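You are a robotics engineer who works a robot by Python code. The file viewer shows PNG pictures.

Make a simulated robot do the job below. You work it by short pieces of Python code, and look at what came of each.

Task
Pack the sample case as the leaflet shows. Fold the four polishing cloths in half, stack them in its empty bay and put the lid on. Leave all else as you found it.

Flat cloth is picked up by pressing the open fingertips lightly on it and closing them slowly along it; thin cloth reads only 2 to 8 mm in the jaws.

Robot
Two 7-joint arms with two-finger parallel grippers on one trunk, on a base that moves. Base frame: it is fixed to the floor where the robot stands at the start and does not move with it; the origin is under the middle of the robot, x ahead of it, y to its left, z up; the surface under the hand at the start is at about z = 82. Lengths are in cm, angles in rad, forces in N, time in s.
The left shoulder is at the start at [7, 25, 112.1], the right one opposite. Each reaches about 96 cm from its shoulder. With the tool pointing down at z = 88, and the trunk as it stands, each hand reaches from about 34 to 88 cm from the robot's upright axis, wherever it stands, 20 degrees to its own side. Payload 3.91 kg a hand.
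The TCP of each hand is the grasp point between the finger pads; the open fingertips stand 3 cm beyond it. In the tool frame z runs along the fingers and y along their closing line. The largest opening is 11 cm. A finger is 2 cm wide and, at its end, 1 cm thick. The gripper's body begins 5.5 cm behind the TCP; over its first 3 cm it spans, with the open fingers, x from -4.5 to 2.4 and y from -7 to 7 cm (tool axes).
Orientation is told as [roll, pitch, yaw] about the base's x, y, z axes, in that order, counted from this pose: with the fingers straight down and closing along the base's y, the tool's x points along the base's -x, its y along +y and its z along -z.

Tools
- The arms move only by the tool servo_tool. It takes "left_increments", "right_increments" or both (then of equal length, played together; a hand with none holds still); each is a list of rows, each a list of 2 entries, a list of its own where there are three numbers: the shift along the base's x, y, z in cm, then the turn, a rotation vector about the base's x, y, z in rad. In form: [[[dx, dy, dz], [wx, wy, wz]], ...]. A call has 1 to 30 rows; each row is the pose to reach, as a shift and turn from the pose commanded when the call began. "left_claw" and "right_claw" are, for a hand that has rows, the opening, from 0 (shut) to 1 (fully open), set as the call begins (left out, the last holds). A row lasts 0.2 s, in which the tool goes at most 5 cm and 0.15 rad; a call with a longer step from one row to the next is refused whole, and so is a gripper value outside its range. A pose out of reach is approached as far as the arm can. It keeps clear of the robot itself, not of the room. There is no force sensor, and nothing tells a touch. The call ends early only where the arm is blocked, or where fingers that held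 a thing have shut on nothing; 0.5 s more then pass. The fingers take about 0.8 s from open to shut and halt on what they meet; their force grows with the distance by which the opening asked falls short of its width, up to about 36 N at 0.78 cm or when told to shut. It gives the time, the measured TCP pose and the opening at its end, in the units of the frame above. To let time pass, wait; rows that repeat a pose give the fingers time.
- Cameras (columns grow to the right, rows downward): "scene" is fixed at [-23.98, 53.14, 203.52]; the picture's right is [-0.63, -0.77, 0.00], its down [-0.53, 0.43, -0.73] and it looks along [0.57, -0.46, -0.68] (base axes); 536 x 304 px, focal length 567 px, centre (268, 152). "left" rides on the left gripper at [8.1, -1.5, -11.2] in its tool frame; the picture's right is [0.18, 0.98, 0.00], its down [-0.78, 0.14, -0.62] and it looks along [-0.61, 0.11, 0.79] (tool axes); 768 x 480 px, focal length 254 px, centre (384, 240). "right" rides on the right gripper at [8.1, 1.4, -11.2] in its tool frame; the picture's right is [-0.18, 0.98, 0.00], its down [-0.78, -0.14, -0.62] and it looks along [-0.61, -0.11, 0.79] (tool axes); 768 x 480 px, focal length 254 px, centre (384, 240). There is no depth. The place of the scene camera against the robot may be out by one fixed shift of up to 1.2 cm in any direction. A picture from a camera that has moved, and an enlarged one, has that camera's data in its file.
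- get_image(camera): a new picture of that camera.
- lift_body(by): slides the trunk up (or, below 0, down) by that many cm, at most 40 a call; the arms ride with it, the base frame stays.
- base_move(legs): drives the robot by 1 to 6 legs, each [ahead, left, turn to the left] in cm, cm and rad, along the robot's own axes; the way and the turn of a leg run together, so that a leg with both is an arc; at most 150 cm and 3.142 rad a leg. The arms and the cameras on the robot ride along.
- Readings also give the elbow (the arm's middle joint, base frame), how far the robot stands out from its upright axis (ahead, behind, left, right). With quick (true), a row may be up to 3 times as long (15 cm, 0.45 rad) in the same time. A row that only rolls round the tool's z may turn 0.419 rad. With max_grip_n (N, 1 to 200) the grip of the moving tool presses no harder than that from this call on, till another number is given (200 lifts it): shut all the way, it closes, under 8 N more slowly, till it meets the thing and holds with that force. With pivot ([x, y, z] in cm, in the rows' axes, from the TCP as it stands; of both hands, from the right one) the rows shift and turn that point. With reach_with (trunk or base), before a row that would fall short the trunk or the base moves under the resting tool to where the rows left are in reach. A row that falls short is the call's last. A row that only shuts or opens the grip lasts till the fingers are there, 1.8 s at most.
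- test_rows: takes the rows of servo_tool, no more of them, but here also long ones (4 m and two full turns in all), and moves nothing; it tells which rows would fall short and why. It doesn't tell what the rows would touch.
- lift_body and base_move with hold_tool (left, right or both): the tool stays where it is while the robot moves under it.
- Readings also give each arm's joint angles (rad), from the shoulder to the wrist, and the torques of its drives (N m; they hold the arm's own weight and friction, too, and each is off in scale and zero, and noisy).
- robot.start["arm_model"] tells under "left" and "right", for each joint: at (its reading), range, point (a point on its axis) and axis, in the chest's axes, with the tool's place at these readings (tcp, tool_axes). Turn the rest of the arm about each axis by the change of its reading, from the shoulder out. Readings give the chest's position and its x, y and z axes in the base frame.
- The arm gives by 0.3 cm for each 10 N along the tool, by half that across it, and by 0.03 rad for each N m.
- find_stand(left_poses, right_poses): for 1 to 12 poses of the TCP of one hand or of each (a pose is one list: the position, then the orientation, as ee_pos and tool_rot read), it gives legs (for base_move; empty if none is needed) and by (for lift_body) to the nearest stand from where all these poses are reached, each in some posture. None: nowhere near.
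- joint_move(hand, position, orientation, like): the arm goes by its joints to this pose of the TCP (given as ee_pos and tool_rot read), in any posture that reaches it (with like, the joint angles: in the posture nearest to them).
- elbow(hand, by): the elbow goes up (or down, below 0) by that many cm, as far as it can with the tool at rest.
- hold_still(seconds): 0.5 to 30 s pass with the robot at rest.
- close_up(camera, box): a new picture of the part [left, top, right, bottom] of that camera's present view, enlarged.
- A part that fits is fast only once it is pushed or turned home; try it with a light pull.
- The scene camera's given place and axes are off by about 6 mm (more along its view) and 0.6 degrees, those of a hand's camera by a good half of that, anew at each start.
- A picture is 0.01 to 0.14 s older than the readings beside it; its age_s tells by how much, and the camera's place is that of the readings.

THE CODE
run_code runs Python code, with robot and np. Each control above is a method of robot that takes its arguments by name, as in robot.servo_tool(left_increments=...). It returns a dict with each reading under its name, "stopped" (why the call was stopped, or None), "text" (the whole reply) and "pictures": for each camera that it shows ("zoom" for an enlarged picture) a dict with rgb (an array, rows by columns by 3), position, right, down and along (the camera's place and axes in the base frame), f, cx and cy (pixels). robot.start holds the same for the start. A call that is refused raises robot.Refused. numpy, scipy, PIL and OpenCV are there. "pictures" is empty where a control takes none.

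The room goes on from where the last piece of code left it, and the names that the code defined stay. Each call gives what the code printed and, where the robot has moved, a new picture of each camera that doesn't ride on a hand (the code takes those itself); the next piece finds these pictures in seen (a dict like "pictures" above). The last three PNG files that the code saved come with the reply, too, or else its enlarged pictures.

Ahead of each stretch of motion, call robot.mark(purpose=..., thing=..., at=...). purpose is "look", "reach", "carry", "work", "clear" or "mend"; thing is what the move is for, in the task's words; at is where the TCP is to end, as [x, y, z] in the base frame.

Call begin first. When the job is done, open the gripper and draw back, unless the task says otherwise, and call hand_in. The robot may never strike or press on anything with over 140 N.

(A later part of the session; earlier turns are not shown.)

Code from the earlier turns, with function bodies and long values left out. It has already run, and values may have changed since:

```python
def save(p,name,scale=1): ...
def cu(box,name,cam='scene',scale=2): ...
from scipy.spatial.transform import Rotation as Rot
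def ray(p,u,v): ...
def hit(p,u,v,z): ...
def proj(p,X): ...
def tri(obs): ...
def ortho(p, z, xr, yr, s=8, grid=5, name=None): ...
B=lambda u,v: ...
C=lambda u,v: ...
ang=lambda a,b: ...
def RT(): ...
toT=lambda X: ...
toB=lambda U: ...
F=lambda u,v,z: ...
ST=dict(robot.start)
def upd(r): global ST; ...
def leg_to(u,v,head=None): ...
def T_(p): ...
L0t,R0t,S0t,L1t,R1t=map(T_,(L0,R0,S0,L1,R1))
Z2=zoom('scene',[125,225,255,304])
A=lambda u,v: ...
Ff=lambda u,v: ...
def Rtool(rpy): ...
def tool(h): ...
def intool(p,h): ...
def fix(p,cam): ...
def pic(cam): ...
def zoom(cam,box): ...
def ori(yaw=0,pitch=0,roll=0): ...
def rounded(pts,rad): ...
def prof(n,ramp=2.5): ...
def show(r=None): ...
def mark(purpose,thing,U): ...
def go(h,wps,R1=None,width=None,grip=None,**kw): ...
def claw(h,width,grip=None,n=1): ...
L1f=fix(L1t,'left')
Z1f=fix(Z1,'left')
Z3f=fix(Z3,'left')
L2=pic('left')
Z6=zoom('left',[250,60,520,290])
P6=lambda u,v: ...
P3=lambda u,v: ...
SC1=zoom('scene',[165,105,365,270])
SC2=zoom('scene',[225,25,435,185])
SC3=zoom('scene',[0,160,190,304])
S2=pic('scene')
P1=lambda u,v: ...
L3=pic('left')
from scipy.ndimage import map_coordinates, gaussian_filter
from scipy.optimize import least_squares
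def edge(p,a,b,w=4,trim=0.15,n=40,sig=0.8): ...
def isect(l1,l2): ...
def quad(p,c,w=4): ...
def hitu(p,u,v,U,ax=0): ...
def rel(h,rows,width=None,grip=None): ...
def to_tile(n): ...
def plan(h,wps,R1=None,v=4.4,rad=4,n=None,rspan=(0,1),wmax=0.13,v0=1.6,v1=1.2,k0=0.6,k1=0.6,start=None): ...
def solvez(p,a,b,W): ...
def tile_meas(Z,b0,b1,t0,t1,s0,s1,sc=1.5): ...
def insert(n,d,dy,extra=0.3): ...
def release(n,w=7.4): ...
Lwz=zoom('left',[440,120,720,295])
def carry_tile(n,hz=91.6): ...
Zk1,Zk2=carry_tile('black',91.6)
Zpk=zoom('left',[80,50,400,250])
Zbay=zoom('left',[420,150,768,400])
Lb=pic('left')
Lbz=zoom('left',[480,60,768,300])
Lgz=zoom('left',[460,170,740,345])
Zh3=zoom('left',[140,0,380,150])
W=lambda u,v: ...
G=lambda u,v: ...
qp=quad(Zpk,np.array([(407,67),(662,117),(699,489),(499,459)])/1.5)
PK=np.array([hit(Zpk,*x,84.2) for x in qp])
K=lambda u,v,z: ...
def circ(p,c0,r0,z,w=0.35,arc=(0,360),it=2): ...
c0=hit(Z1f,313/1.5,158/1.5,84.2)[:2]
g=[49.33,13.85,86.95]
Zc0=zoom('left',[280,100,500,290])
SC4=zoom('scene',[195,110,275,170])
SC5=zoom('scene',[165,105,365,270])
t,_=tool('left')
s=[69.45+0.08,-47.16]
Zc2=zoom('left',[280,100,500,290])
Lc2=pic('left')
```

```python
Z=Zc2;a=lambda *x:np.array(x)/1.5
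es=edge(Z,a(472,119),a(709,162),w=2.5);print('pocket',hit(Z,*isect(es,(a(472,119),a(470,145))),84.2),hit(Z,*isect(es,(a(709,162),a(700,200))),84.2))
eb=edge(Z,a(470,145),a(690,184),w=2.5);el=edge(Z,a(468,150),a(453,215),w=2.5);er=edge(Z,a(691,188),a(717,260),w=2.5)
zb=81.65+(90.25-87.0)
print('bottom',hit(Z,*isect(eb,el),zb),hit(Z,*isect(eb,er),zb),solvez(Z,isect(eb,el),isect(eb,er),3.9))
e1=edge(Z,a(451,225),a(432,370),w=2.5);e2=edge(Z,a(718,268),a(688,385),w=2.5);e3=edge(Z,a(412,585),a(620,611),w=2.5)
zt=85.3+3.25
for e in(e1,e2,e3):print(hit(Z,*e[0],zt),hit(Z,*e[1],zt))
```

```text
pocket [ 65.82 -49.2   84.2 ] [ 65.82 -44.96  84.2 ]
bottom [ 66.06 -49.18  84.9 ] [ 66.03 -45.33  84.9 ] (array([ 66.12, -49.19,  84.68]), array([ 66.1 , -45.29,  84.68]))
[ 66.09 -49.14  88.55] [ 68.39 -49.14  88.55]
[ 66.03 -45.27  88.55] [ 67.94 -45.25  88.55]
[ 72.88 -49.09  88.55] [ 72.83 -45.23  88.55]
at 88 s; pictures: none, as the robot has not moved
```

```python
mark('carry','cork block',tool('left')[0]+[0,0.11,-2.85])
c=[0.0,0.11];rel('left',[c+[-z] for z in(0.3,0.6,1.1,1.8,2.45,2.85)])
z=zoom('left',[280,100,500,290]);save(z,'a.png',1.2);print(ST['left_joint torques'])
zs=zoom('scene',[235,115,310,175]);save(zs,'b.png',2)
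```

```text
left [ 69.38 -47.04  88.13] rpy [-0.002, -0.003, -0.002] w 3.97 elbow [ 55.65 -12.33 108.  ] | right [ 51.18 -80.55  99.9 ] rpy [-0.002, 0.004, -0.004] w 11.0 elbow [  24.49 -105.57  113.41] | clock 89.7 stopped None
[18.31, 1.54, 5.24, -0.54, -0.52, 0.31, 0.09]
at 90 s; pictures: scene, a.png, b.png
```

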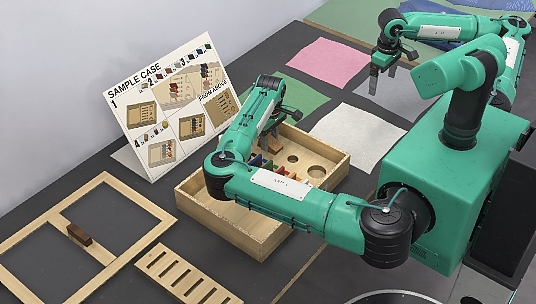

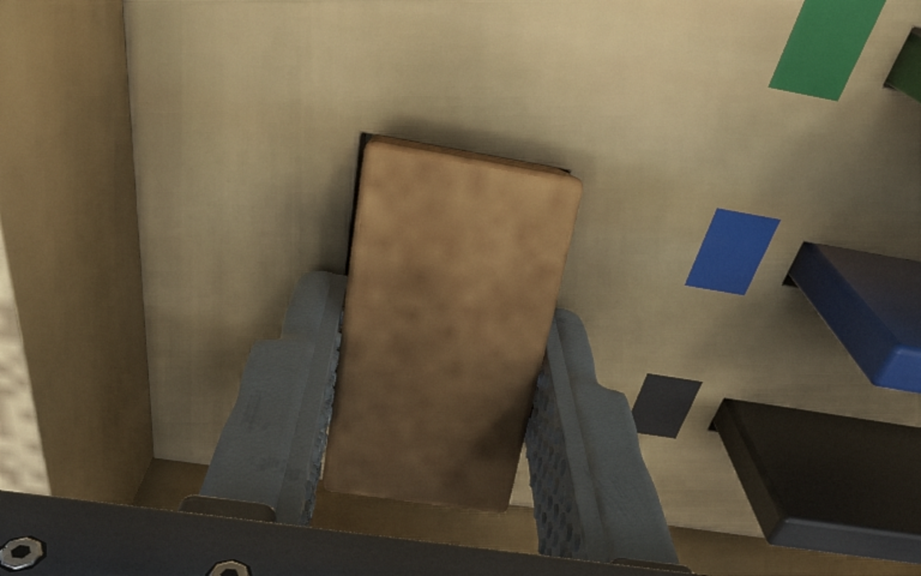

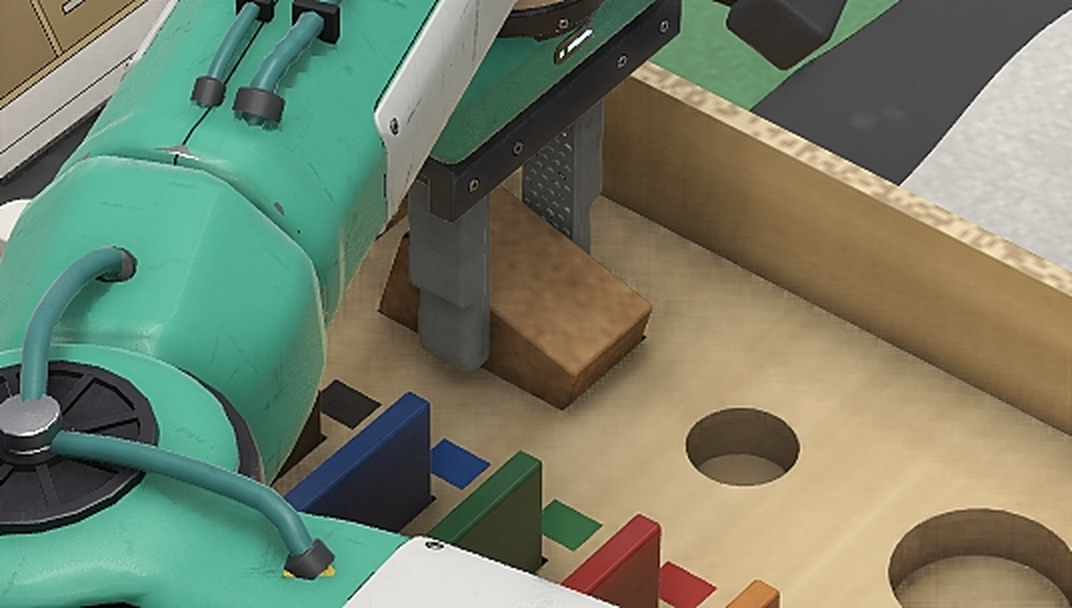

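```python
Zc3=z
def box_edges_fit(Z,segs,dims,x0,prior=None):
    # segs: list of (image seg, (local point a, local point b)); returns pose
    def res(x):
        Rm=Rot.from_rotvec(x[3:]).as_matrix();r=[]
        for (e,(A_,B_)) in segs:
            pa,pb=proj(Z,x[:3]+Rm@np.array(A_)),proj(Z,x[:3]+Rm@np.array(B_));d=(pb-pa)/np.linalg.norm(pb-pa);n=np.array([-d[1],d[0]])
            r+=[(e[0]-pa)@n,(e[1]-pa)@n]
        if prior is not None:r+=list(prior(x))
        return r
    s=least_squares(res,x0);return s.x,np.abs(s.fun).max()
a=lambda *x:np.array(x)/1.2
e1=edge(Zc3,a(364,150),a(347,285),w=2.5);e2=edge(Zc3,a(581,190),a(554,310),w=2.5);e3=edge(Zc3,a(325,491),a(505,512),w=2.5);e4=edge(Zc3,a(375,141),a(575,177),w=2)
l,w_=3.45,1.95
segs=[(e1,([-l,-w_,0],[l,-w_,0])),(e2,([-l,w_,0],[l,w_,0])),(e3,([l,-w_,0],[l,w_,0])),(e4,([-l,-w_,0],[-l,w_,0]))]
x,err=box_edges_fit(Zc3,segs,None,np.array([69,-47.1,86.8,0,-0.25,0]),prior=lambda x:[x[3]*300]);print(x[:3],np.degrees(x[3:]),err)
Rm=Rot.from_rotvec(x[3:]).as_matrix()
for p in([3.5,0,-3.6],[-3.5,0,-3.6],[3.5,0,0],[-3.5,0,0]):print(p,x[:3]+Rm@np.array(p))
save(zoom('scene',[255,130,295,160]),'b.png',2);save(zoom('left',[330,130,450,280]),'a.png',1.5)
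```

```text
[ 68.7  -47.03  86.96] [  0.   -14.94   0.08] 0.4132128200514878
[3.5, 0, -3.6] [ 73.01 -47.02  84.38]
[-3.5, 0, -3.6] [ 66.25 -47.03  82.58]
[3.5, 0, 0] [ 72.08 -47.02  87.86]
[-3.5, 0, 0] [ 65.32 -47.03  86.05]
at 90 s; pictures: b.png, a.png
```

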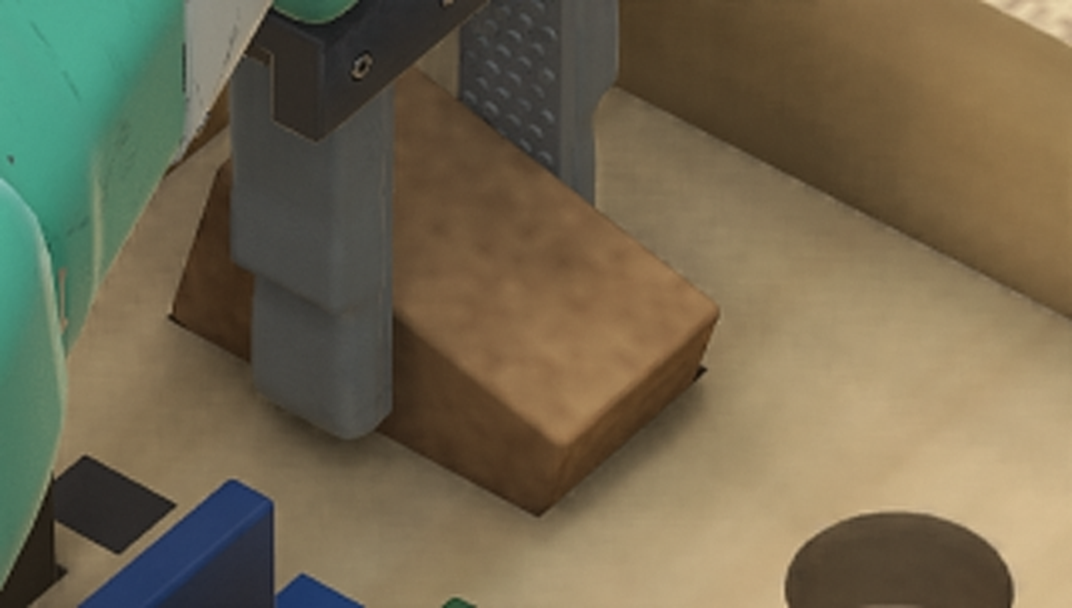

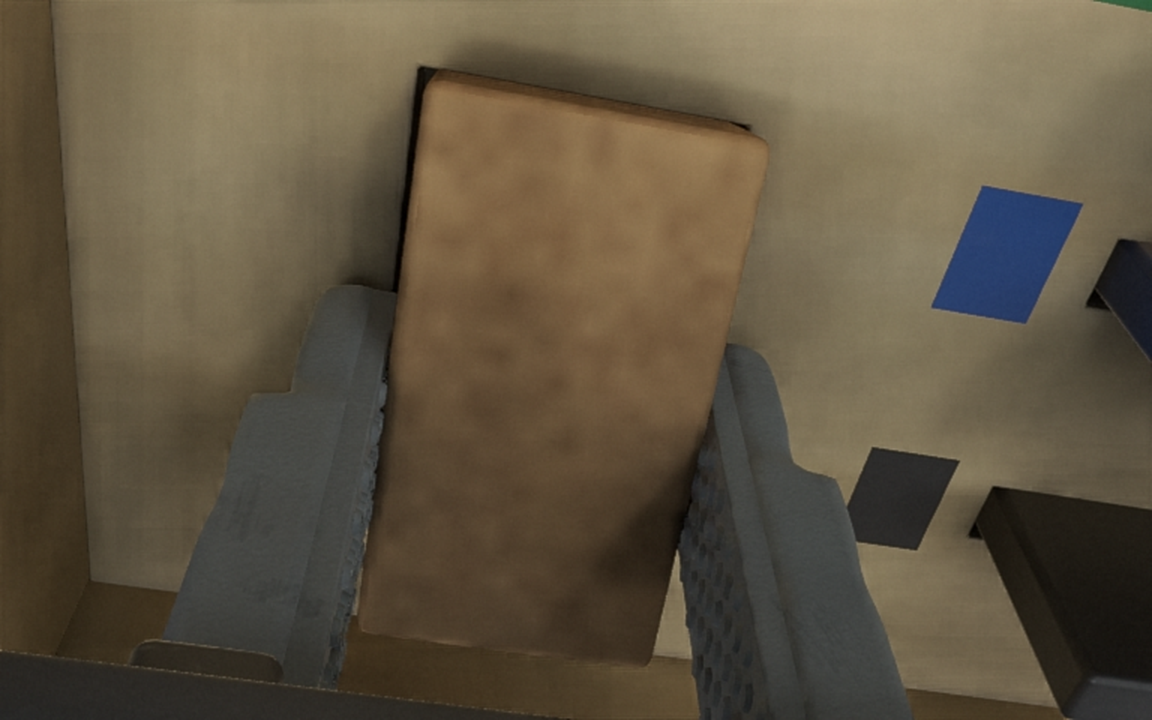

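```python
t,_=tool('left');cmd=np.array([69.53,-47.06,87.42]);piv=np.array([73.01,-47.02,84.3]);up=np.array([-0.08,-0.04,0.42])
rows=[list(t-cmd),list(t+up-cmd)]
for k in(1,2,3):
    al=np.radians(5*k);rows.append(list(piv+up+Rot.from_rotvec([0,al,0]).apply(t-piv)-cmd)+[0,al,0])
mark('mend','cork block',cmd+rows[-1][:3])
rel('left',rows)
Zc4=zoom('left',[320,100,460,290]);save(Zc4,'a.png',1.5);save(zoom('scene',[255,128,295,160]),'b.png',2)
```

```text
left [ 70.45 -47.09  89.35] rpy [0.0, 0.267, 0.003] w 3.95 elbow [ 55.83 -15.16 107.41] | right [ 51.25 -80.6   99.89] rpy [-0.002, 0.006, -0.004] w 11.0 elbow [  24.38 -105.64  113.39] | clock 91.1 stopped None
at 91 s; pictures: scene, a.png, b.png
```

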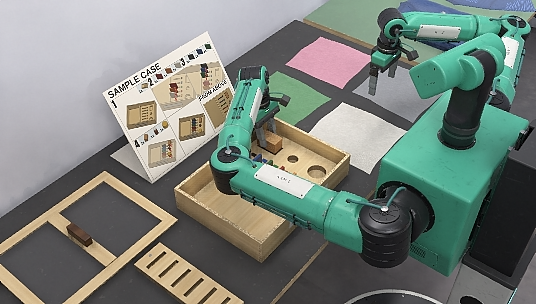

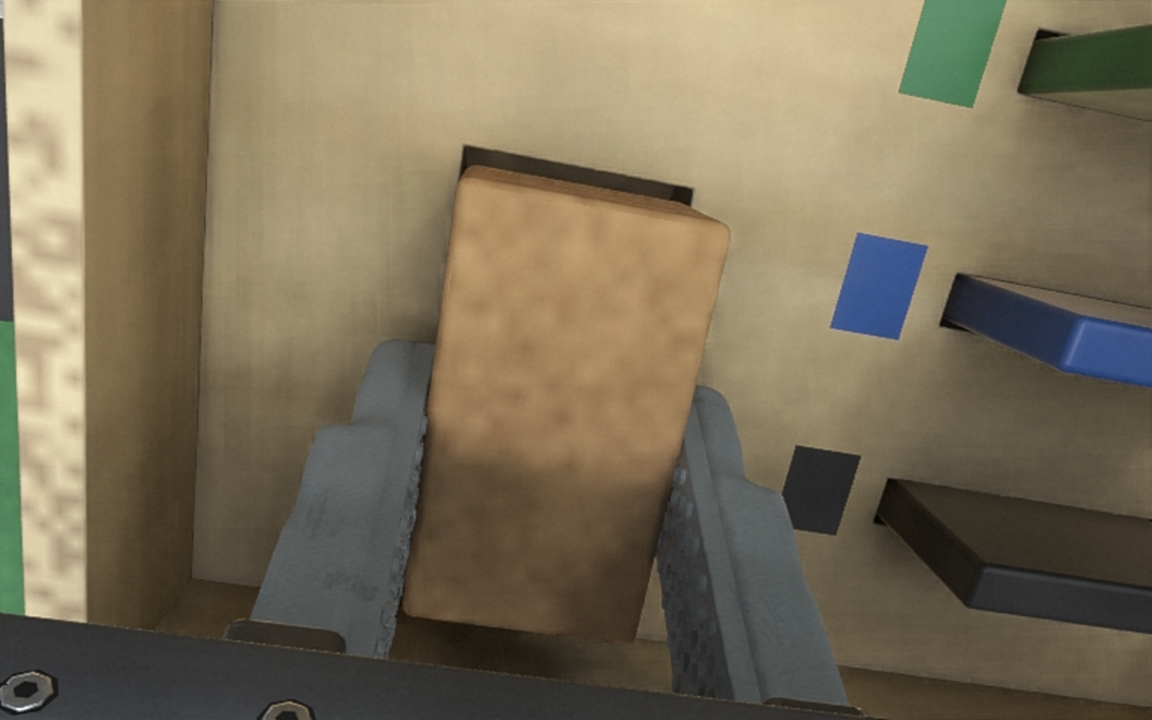

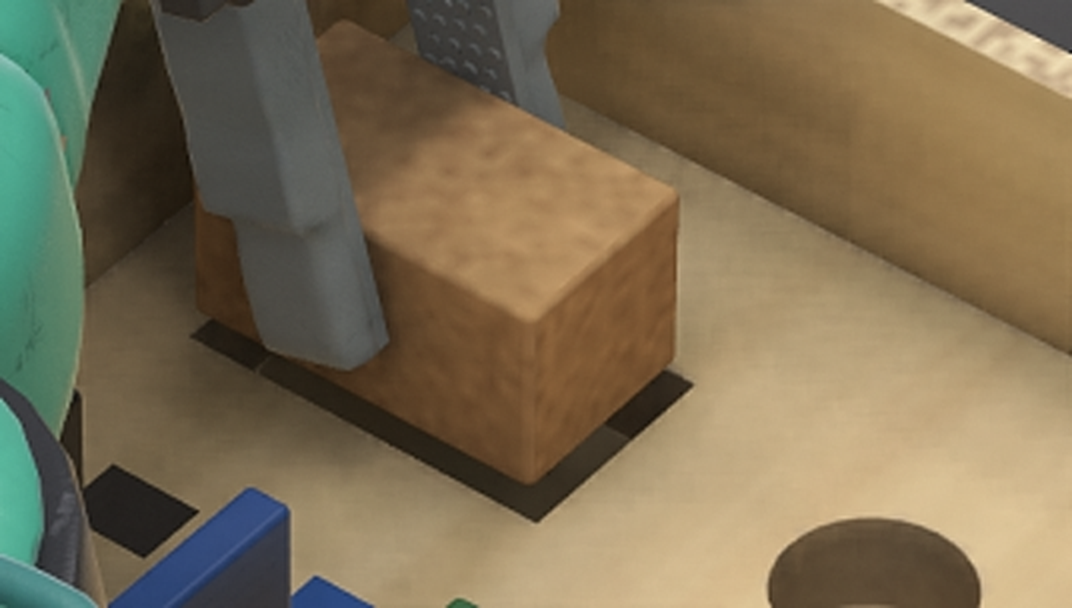

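```python
Z=Zc4;a=lambda *x:np.array(x)/1.5
es=edge(Z,a(464,145),a(694,189),w=2.5);print('pocket',hit(Z,*isect(es,(a(464,145),a(461,175))),84.2),hit(Z,*isect(es,(a(694,189),a(691,206))),84.2))
e1=edge(Z,a(457,190),a(436,340),w=2.5);e2=edge(Z,a(729,240),a(698,385),w=2.5);e3=edge(Z,a(408,618),a(632,642),w=2.5);eb=edge(Z,a(472,165),a(688,205),w=2.5);e4=edge(Z,a(468,178),a(725,225),w=2)
for zt in(88.2,88.4):
  print(zt,[hit(Z,*e[k],zt).round(2).tolist() for e in(e1,e2,e3,e4) for k in(0,1)])
for zb in(84.6,84.8):print(hit(Z,*eb[0],zb),hit(Z,*eb[1],zb))
```

```text
pocket [ 65.75 -49.18  84.2 ] [ 65.76 -44.96  84.2 ]
88.2 [[66.26, -49.02, 88.2], [68.42, -49.04, 88.2], [66.26, -45.03, 88.2], [68.44, -45.06, 88.2], [73.11, -48.92, 88.2], [73.06, -45.08, 88.2], [66.07, -48.92, 88.2], [66.07, -45.17, 88.2]]
88.4 [[66.25, -49.01, 88.4], [68.37, -49.04, 88.4], [66.25, -45.07, 88.4], [68.39, -45.1, 88.4], [73.0, -48.92, 88.4], [72.95, -45.12, 88.4], [66.06, -48.91, 88.4], [66.06, -45.22, 88.4]]
[ 66.04 -48.98  84.6 ] [ 66.02 -45.08  84.6 ]
[ 66.03 -48.97  84.8 ] [ 66.02 -45.12  84.8 ]
at 91 s; pictures: none, as the robot has not moved
```

```python
c=[-0.15,-0.02];mark('carry','cork block',tool('left')[0]+c+[-1.85])
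rel('left',[c+[-z] for z in(0.0,0.25,0.55,0.9,1.4,1.85)])
save(zoom('left',[320,100,460,290]),'a.png',1.2);save(zoom('scene',[255,128,295,160]),'b.png',2)
```

```text
Traceback (most recent call last):
  File "code44", line 2, in <module>
    c=[-0.15,-0.02];mark('carry','cork block',tool('left')[0]+c+[-1.85])
                                              ~~~~~~~~~~~~~~~^~
ValueError: operands could not be broadcast together with shapes (3,) (2,)
at 91 s; pictures: none, as the robot has not moved
```

```python
c=[-0.15,-0.02];mark('carry','cork block',tool('left')[0]+np.array(c+[-1.85]))
rel('left',[c+[-z] for z in(0.0,0.25,0.55,0.9,1.4,1.85)])
save(zoom('left',[320,100,460,290]),'a.png',1.2);save(zoom('scene',[255,128,295,160]),'b.png',2)
```

```text
left [ 70.31 -47.06  87.79] rpy [-0.003, 0.26, 0.003] w 3.95 elbow [ 55.74 -15.11 106.89] | right [ 51.19 -80.54  99.94] rpy [-0.002, 0.004, -0.004] w 11.0 elbow [  24.38 -105.64  113.39] | clock 92.7 stopped None
at 93 s; pictures: scene, a.png, b.png
```

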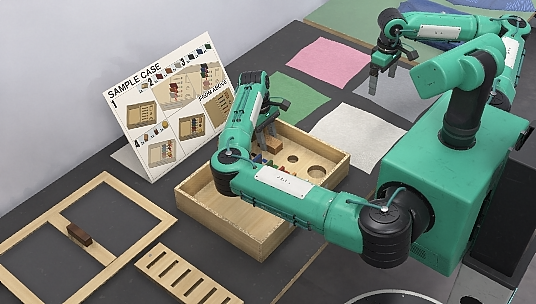

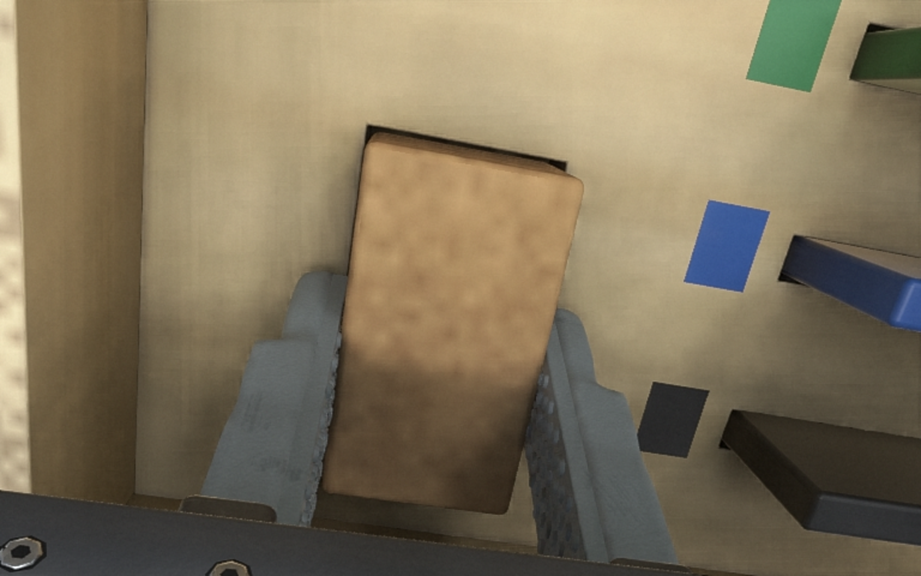

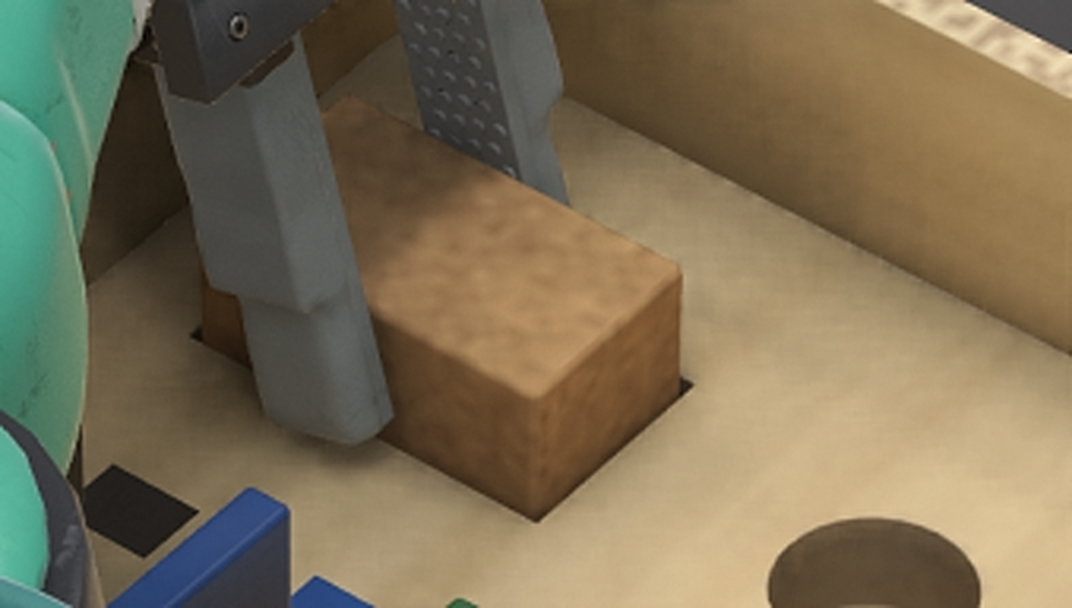

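```python
release('cork block',5.4)
save(zoom('left',[320,100,460,290]),'a.png',1.2);save(zoom('scene',[255,128,295,160]),'b.png',2)
```

```text
left [ 70.34 -47.04  87.79] rpy [-0.003, 0.26, 0.003] w 5.44 elbow [ 55.76 -15.04 106.91] | right [ 51.2  -80.57  99.9 ] rpy [-0.002, 0.006, -0.004] w 11.0 elbow [  24.47 -105.65  113.4 ] | clock 93.3 stopped None
at 93 s; pictures: scene, a.png, b.png
```

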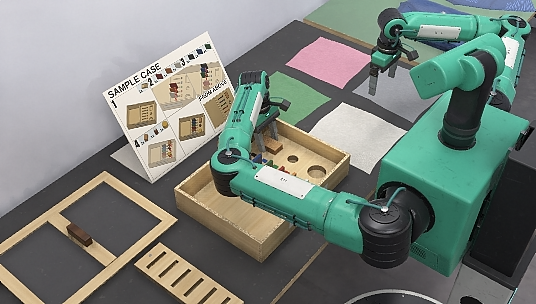

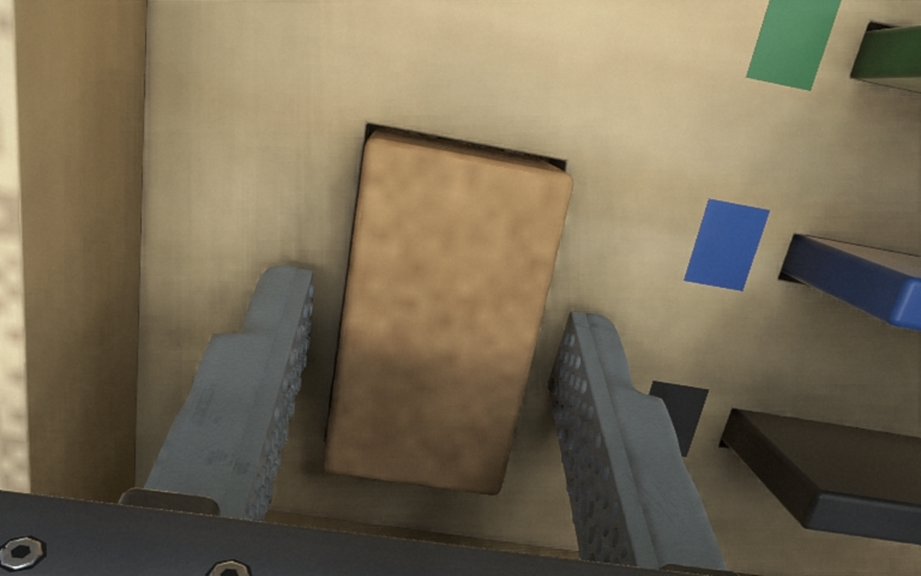

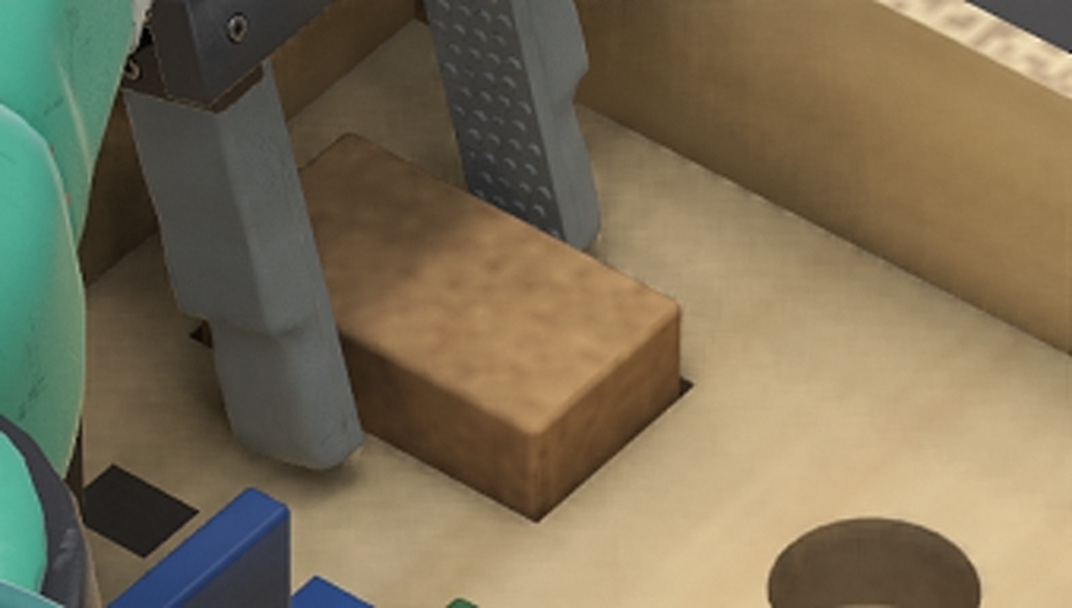

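```python
print('near-left top',hit(Z3f,767/1.5,174/1.5,89.6),'inner',hit(Z3f,716/1.5,201/1.5,89.6),'bottom',hit(Z3f,591/1.5,100/1.5,81.6),'near-right top',hit(L1f,132,45,89.6))
pts=[(SC1,656/2.5,643/2.5,[45.3,-12.7,89.6]),(SC1,654/2.5,727/2.5,[45.3,-12.7,81.6]),(SC1,683/2.5,40/2.5,[76.05,-54.6,89.6]),(SC1,1063/2.5,232/2.5,[45.3,-54.6,89.6]),(SC1,1054/2.5,315/2.5,[45.3,-54.6,81.6]),
(SC4,878/2,192/2,[75.15,-53.73,84.2]),(SC1,798/2.5,249/2.5,[60.61,-47.09,84.2]),(SC1,908/2.5,308/2.5,[51.75,-47.03,84.2]),
(SC4,843/2,291/2,[73.05,-49.25,84.2]),(SC4,758/2,362/2,[73.05,-45.0,84.2]),(SC4,1026/2,387/2,[65.8,-49.25,84.2]),(SC4,943/2,461/2,[65.8,-45.0,84.2]),(SC4,874/2,34/2,[76.05,-54.6,89.6]),
(Z2,285/2,362/2*0+0,None)]
pts=[p for p in pts if p[3] is not None]+[(Z2,388/2,392/2,[57.2,7.25,87.95]),(Z2,529/2,268/2,[57.2,1.3,87.95]),(Z2,492/2,466/2,[52.7,7.25,87.95]),(Z2,628/2,340/2,[52.7,1.3,87.95])]
SFIX=np.zeros(6)
def sfix(p,x=None):
    x=SFIX if x is None else x;q=dict(p);raw=p.get('raw',p);q['raw']={k:raw[k] for k in('position','right','down','along')};D=Rot.from_rotvec(x[3:]).as_matrix();q['position']=raw['position']+x[:3]
    for k in('right','down','along'):q[k]=D@raw[k]
    return q
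def res(x):
    r=[]
    for p,u,v,X in pts:
        o,d=ray(sfix(p,x),u,v);e=(np.array(X)-o);r+=list((e-d*(e@d))/0.1)
    return np.r_[r,x[:3]/1.0,x[3:]/0.012]
s=least_squares(res,np.zeros(6));SFIX=s.x;print(SFIX[:3],np.degrees(SFIX[3:]),np.linalg.norm(s.fun[:-6].reshape(-1,3),axis=1)*0.1)
_fix=fix
def fix(p,cam): return sfix(p) if cam=='scene' else _fix(p,cam)
SC1,SC2,SC3,SC4,SC5,S0t,S2=[sfix(p) for p in(SC1,SC2,SC3,SC4,SC5,S0t,S2)]
for z in(88,88.5,89,89.5):print('cap top',z,hit(SC4,405/2,273/2,z))
print('bottle from Zk2',hitu(Zk2,358/1.5,648/1.5,79.5),hitu(Zk2,476/1.5,660/1.5,79.5))
print('leaflet foot',hit(SC4,637/2,38/2,81.7),hit(SC4,0,520/2,81.7),hit(SC1,152/2.5,362/2.5,81.7))
R1z=zoom('right',[660,250,768,340]);save(R1z,'a.png',1.2);Lc5=pic('left');save(Lc5,'l.png')
```

```text
near-left top [ 45.23 -12.64  89.6 ] inner [ 46.14 -13.48  89.6 ] bottom [ 45.1  -12.57  81.6 ] near-right top [ 45.11 -54.2   89.6 ]
[ 1.23 -1.17 -0.21] [-0.15  0.07  0.24] [0.2  0.1  0.16 0.28 0.16 0.04 0.07 0.09 0.03 0.06 0.07 0.07 0.03 0.16 0.12 0.12 0.02]
cap top 88 [ 81.29 -38.32  88.  ]
cap top 88.5 [ 80.9  -37.91  88.5 ]
cap top 89 [ 80.5  -37.51  89.  ]
cap top 89.5 [ 80.1 -37.1  89.5]
bottle from Zk2 [ 79.5  -39.67  86.52] [ 79.5  -36.83  86.43]
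leaflet foot [ 88.13 -57.21  81.7 ] [ 88.42 -27.26  81.7 ] [ 88.56 -14.98  81.7 ]
at 93 s; pictures: a.png, l.png
```

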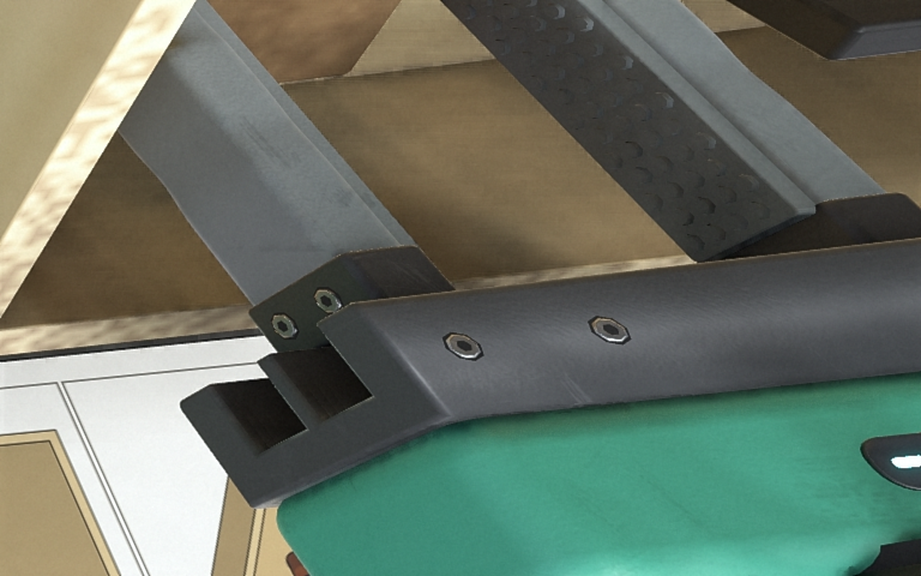

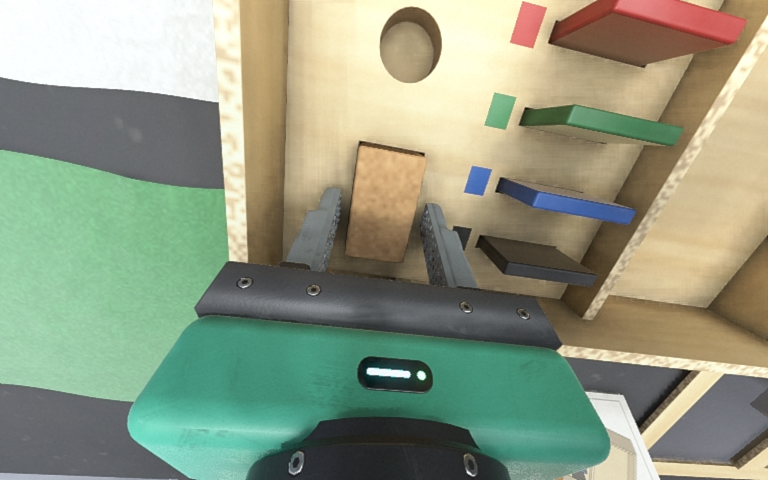

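```python
print(tri([(SC4,405/2,273/2),(R1t,711,304)]))
t,_=tool('left');g=[81.2,-38.3,92.5]
mark('reach','bottle',[81.2,-38.3,87.5])
go('left',[[t[0]+0.3,t[1],95.5],[g[0],g[1],95.5],g],ori(0),rad=[3,2.5],rspan=(0.1,0.9))
Zo=zoom('left',[300,110,480,260]);save(Zo,'a.png',1.5);save(pic('left'),'l.png')
```

```text
(array([ 80.92, -38.07,  88.04]), [0.28, 0.28])
left [ 81.15 -38.37  92.19] rpy [0.007, 0.002, 0.0] w 5.44 elbow [ 55.74 -11.02 110.49] | right [ 51.22 -80.6   99.9 ] rpy [-0.002, 0.006, -0.004] w 11.0 elbow [  24.36 -105.65  113.21] | clock 95.2 stopped None
at 95 s; pictures: scene, a.png, l.png
```

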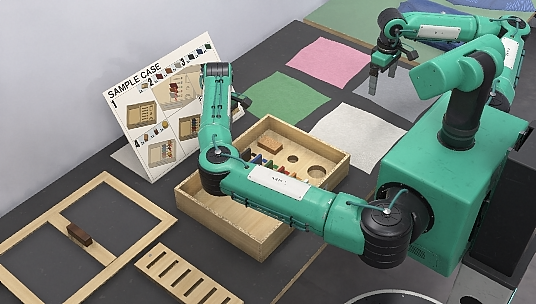

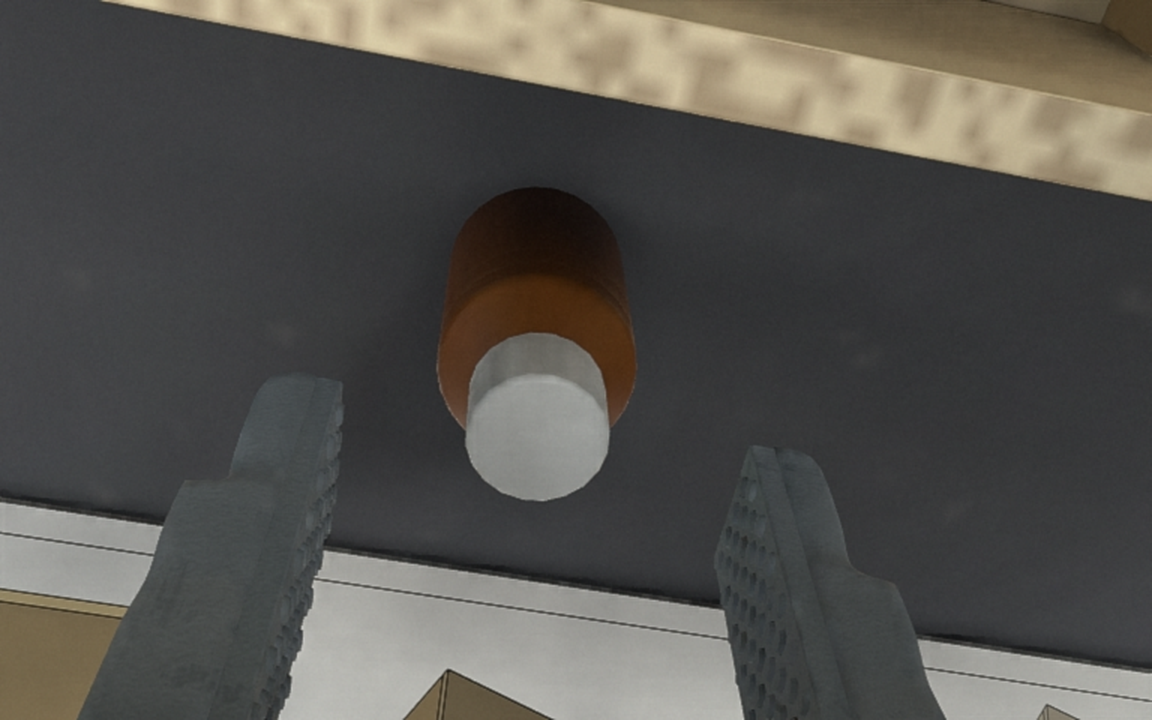

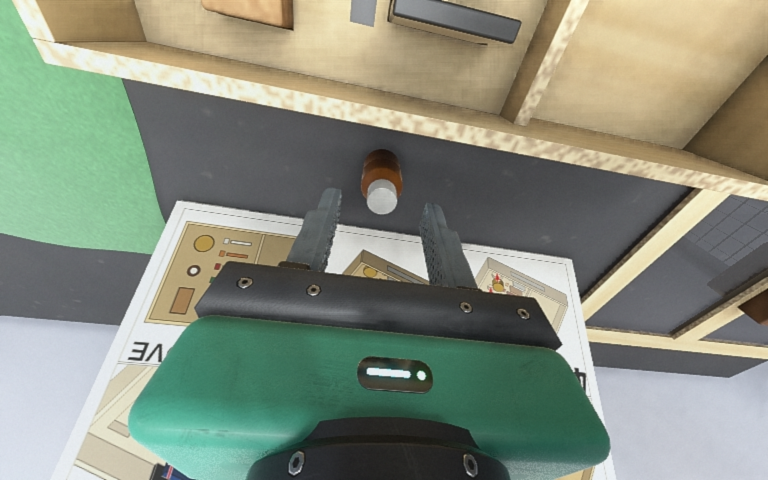

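```python
print('base',circ(Zo,hit(Zo,538/1.5,188/1.5,81.6)[:2]+[1.55,0],1.55,81.6,arc=(115,245)))
for z in(87.6,88,88.4):print('cap',z,circ(Zo,hit(Zo,537/1.5,437/1.5,z)[:2],1.0,z,w=0.2,arc=(-85,85)))
for z in(85.5,86):print('shoulder',z,hit(Zo,437/1.5,365/1.5,z),hit(Zo,637/1.5,365/1.5,z),hit(Zo,537/1.5,276/1.5,z))
save(zoom('left',[130,190,300,370]),'a.png',1.2)
```

```text
base (array([ 81.39, -38.36]), np.float64(1.608), 0.002)
cap 87.6 (array([ 81.54, -38.31]), np.float64(1.072), 0.001)
cap 88 (array([ 81.32, -38.35]), np.float64(1.045), 0.001)
cap 88.4 (array([ 81.1 , -38.39]), np.float64(1.017), 0.001)
shoulder 85.5 [ 81.64 -39.95  85.5 ] [ 81.07 -36.76  85.5 ] [ 79.88 -38.61  85.5 ]
shoulder 86 [ 81.39 -39.94  86.  ] [ 80.84 -36.84  86.  ] [ 79.68 -38.65  86.  ]
at 95 s; pictures: a.png
```

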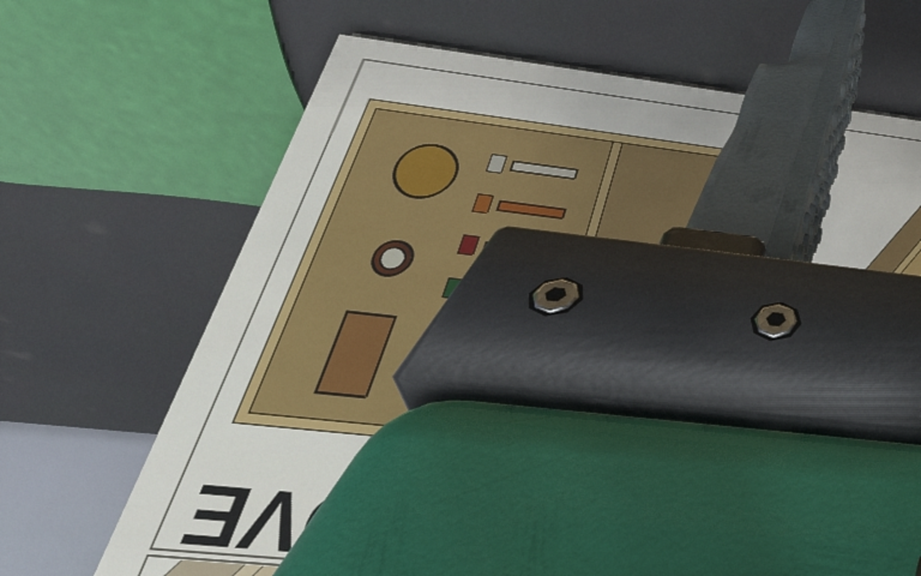

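```python
g=[81.38,-38.35,87.15]
go('left',[[g[0],g[1],90.5],g],ori(0),rad=1,v=2.5)
claw('left',0,grip=18)
Zo1=zoom('left',[300,110,480,260]);save(Zo1,'b.png',1.0)
t,_=tool('left');s=[60.6,-47.05]
mark('carry','bottle',s+[87.9])
go('left',[[t[0],t[1],97.5],s+[97.5],s+[90.5]],ori(0),rad=[3.5,4.5])
Zo2=zoom('left',[300,110,480,260]);save(Zo2,'a.png',1.5);Zs=zoom('scene',[270,130,320,175]);save(Zs,'c.png',2)
```

```text
left [ 81.38 -38.31  87.1 ] rpy [0.0, -0.005, -0.002] w 5.44 elbow [ 55.61 -11.09 108.19] | right [ 51.22 -80.58  99.82] rpy [-0.0, 0.006, -0.004] w 11.0 elbow [  24.36 -105.65  113.21] | clock 96.3 stopped None
left [ 81.36 -38.29  87.15] rpy [-0.005, 0.0, 0.0] w 2.98 elbow [ 55.61 -11.09 108.19] | right [ 51.22 -80.57  99.93] rpy [-0.002, 0.006, -0.004] w 11.0 elbow [  24.36 -105.65  113.21] | clock 97.7 stopped None
left [ 60.56 -47.04  90.52] rpy [0.0, -0.001, 0.0] w 2.98 elbow [ 55.43 -10.16 108.81] | right [ 51.24 -80.58  99.92] rpy [-0.002, 0.006, -0.004] w 11.0 elbow [  24.38 -105.64  113.4 ] | clock 100.1 stopped None
at 100 s; pictures: scene, b.png, a.png, c.png
```

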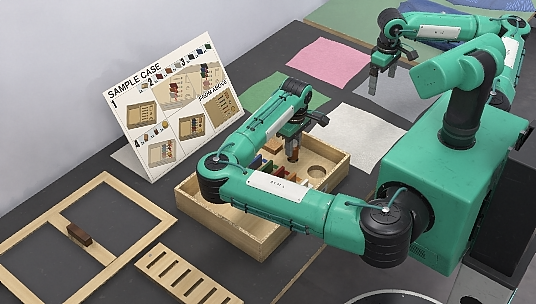

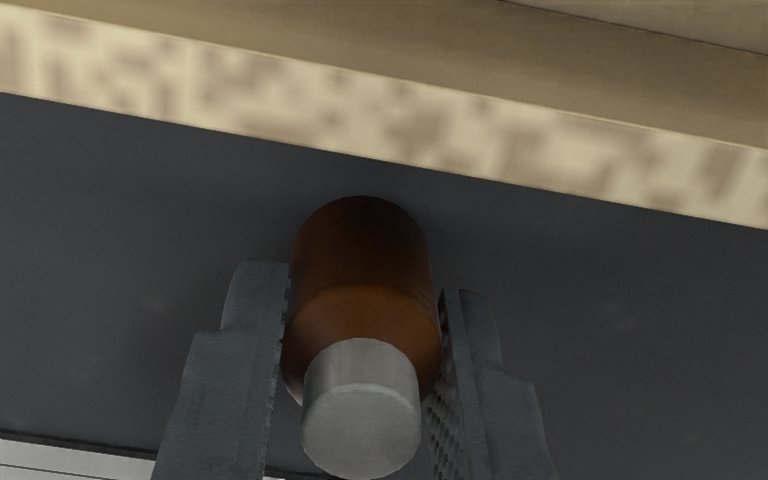

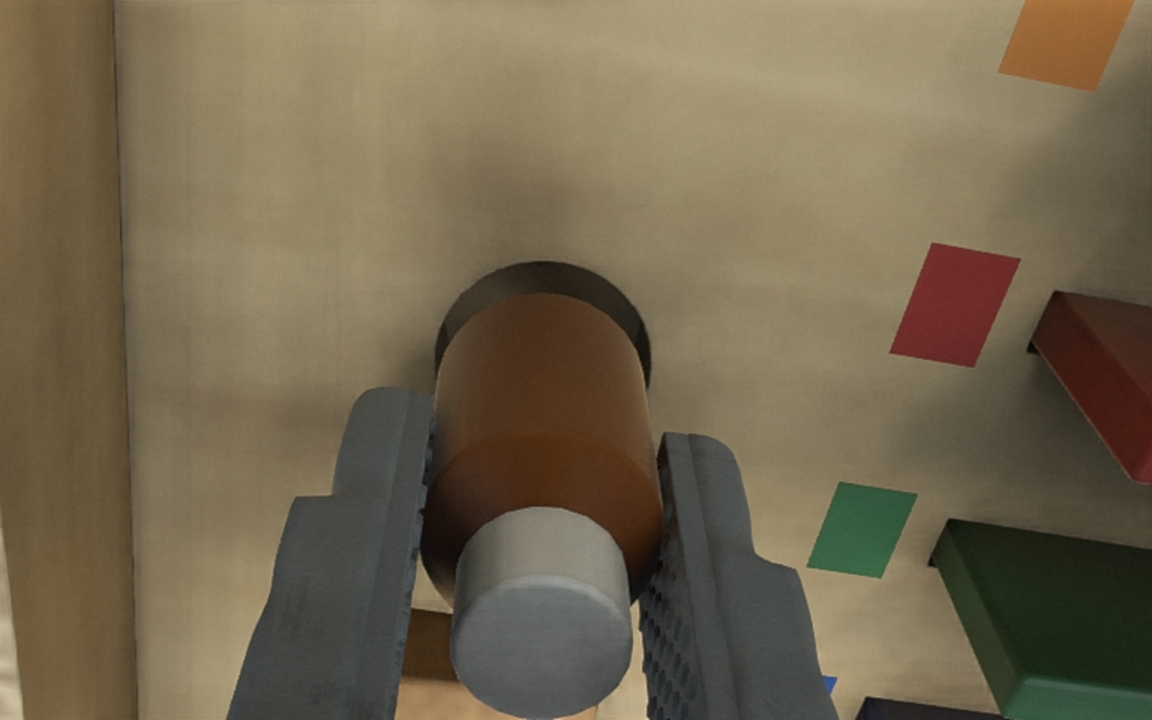

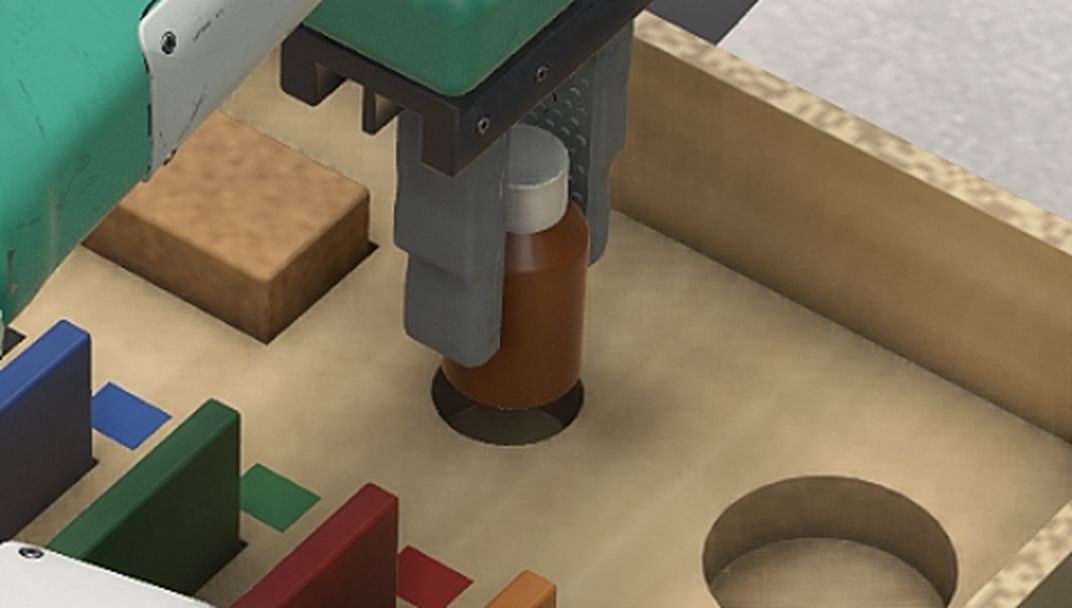

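```python
zb=81.6+90.52-87.15
print('hole',circ(Zo2,[60.6,-47.05],1.72,84.2,w=0.22,arc=(105,255)))
print('base',circ(Zo2,hit(Zo2,545/1.5,293/1.5,zb)[:2]+[1.6,0],1.6,zb,w=0.15,arc=(120,240)))
print('base at grasp',circ(Zo1,hit(Zo1,362,196,81.6)[:2]+[1.6,0],1.6,81.6,w=0.15,arc=(120,240)))
print('cap',circ(Zo2,hit(Zo2,541/1.5,648/1.5,zb+6.3)[:2],1.05,zb+6.3,w=0.15,arc=(-85,85)))
print('scene hole',circ(Zs,[60.6,-47.05],1.72,84.2,w=0.25,arc=(55,235)),'base',circ(Zs,hit(Zs,511/2,360/2,zb)[:2],1.6,zb,w=0.2,arc=(85,215)))
```

```text
hole (array([ 60.63, -46.98]), np.float64(1.716), 0.0)
base (array([ 60.68, -46.99]), np.float64(1.575), 0.005)
base at grasp (array([ 81.46, -38.28]), np.float64(1.567), 0.004)
cap (array([ 60.69, -46.98]), np.float64(1.028), 0.002)
scene hole (array([ 60.65, -47.19]), np.float64(1.723), 0.007) base (array([ 60.65, -47.37]), np.float64(1.5), 0.011)
at 100 s; pictures: none, as the robot has not moved
```

```python
c=[0.02,0.03];mark('carry','bottle',tool('left')[0]+np.array(c+[-2.8]))
rel('left',[c+[-z] for z in(0.45,0.85,1.25,1.8,2.4,2.8)])
save(zoom('left',[300,110,480,260]),'a.png',1.2);save(zoom('scene',[270,130,320,175]),'b.png',2)
```

```text
left [ 60.56 -47.01  87.74] rpy [0.0, -0.001, 0.0] w 2.98 elbow [ 55.34 -10.12 107.59] | right [ 51.23 -80.58  99.92] rpy [-0.002, 0.006, -0.004] w 11.0 elbow [  24.38 -105.64  113.4 ] | clock 101.5 stopped None
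at 102 s; pictures: scene, a.png, b.png
```

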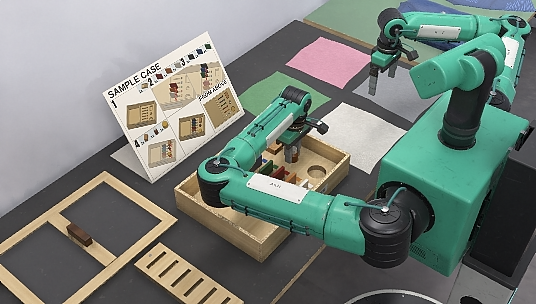

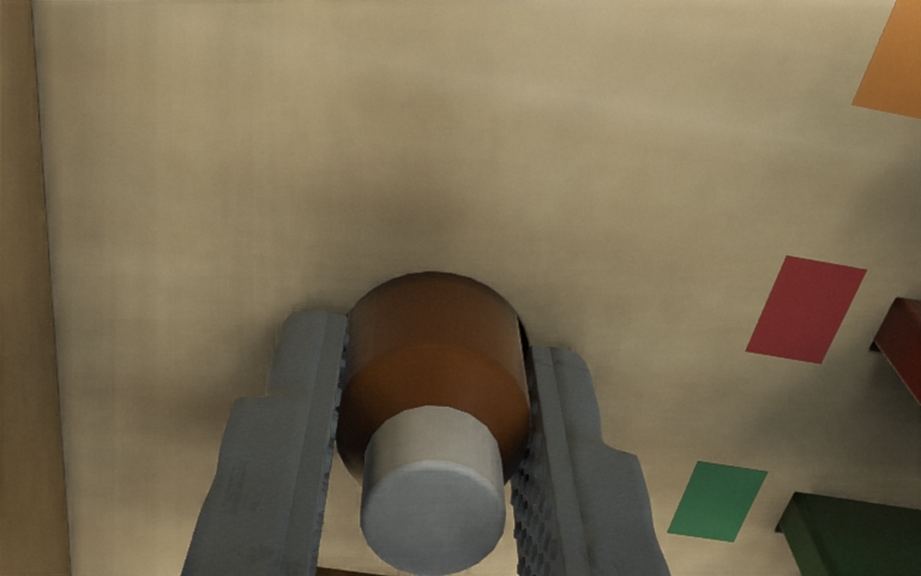

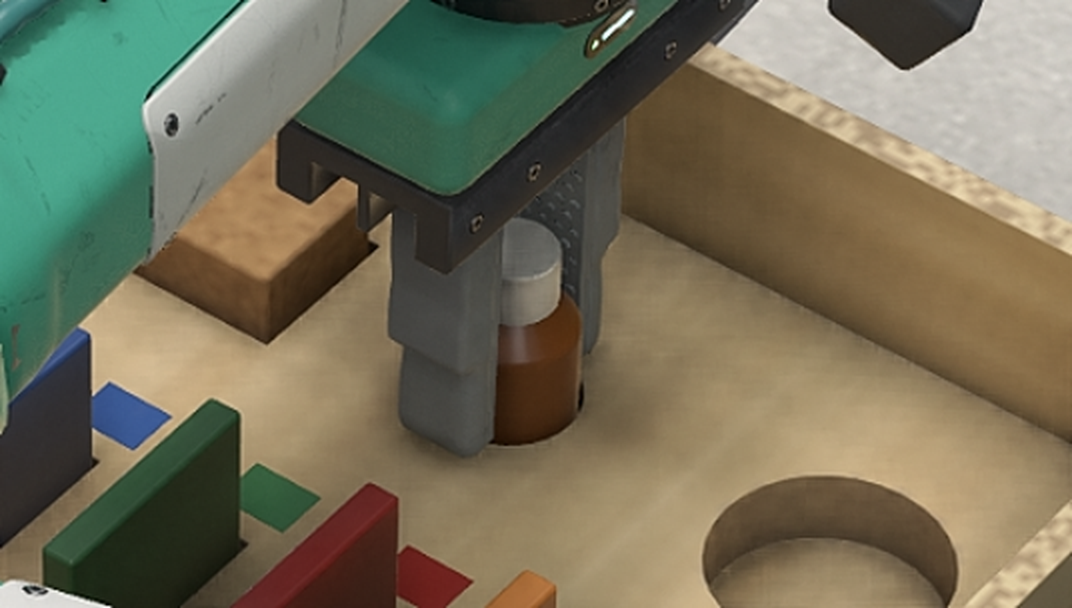

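```python
release('bottle',4.6)
print('X of WAX',tri([(L2,684,188),(Lgz,555/1.5,685/1.5),(Lb,0,0)][:2]))
for z in(84.6,85.0,85.4):
    print(z,circ(L2,hit(L2,674,189,z)[:2],2.65,z,w=0.5),circ(Lgz,hit(Lgz,558/1.5,676/1.5,z)[:2],2.65,z,w=0.5))
print('base',circ(Lgz,[56,28.9],2.65,81.6,w=0.6,arc=(190,300)))
save(Lbz,'a.png',1.2)
```

```text
left [ 60.64 -47.02  87.66] rpy [0.0, 0.0, 0.0] w 4.6 elbow [ 55.34 -10.12 107.49] | right [ 51.24 -80.59  99.91] rpy [-0.002, 0.006, -0.004] w 11.0 elbow [  24.38 -105.64  113.4 ] | clock 102.1 stopped None
X of WAX (array([54.98, 28.62, 85.61]), [0.29, 0.29])
84.6 (array([55.68, 29.72]), np.float64(2.732), 0.027) (array([55.91, 29.72]), np.float64(2.72), 0.01)
85.0 (array([55.56, 29.19]), np.float64(2.68), 0.023) (array([55.37, 29.01]), np.float64(2.649), 0.009)
85.4 (array([55.45, 28.67]), np.float64(2.626), 0.023) (array([54.83, 28.31]), np.float64(2.577), 0.009)
base (array([55.47, 29.33]), np.float64(2.7), 0.02)
at 102 s; pictures: scene, a.png
```

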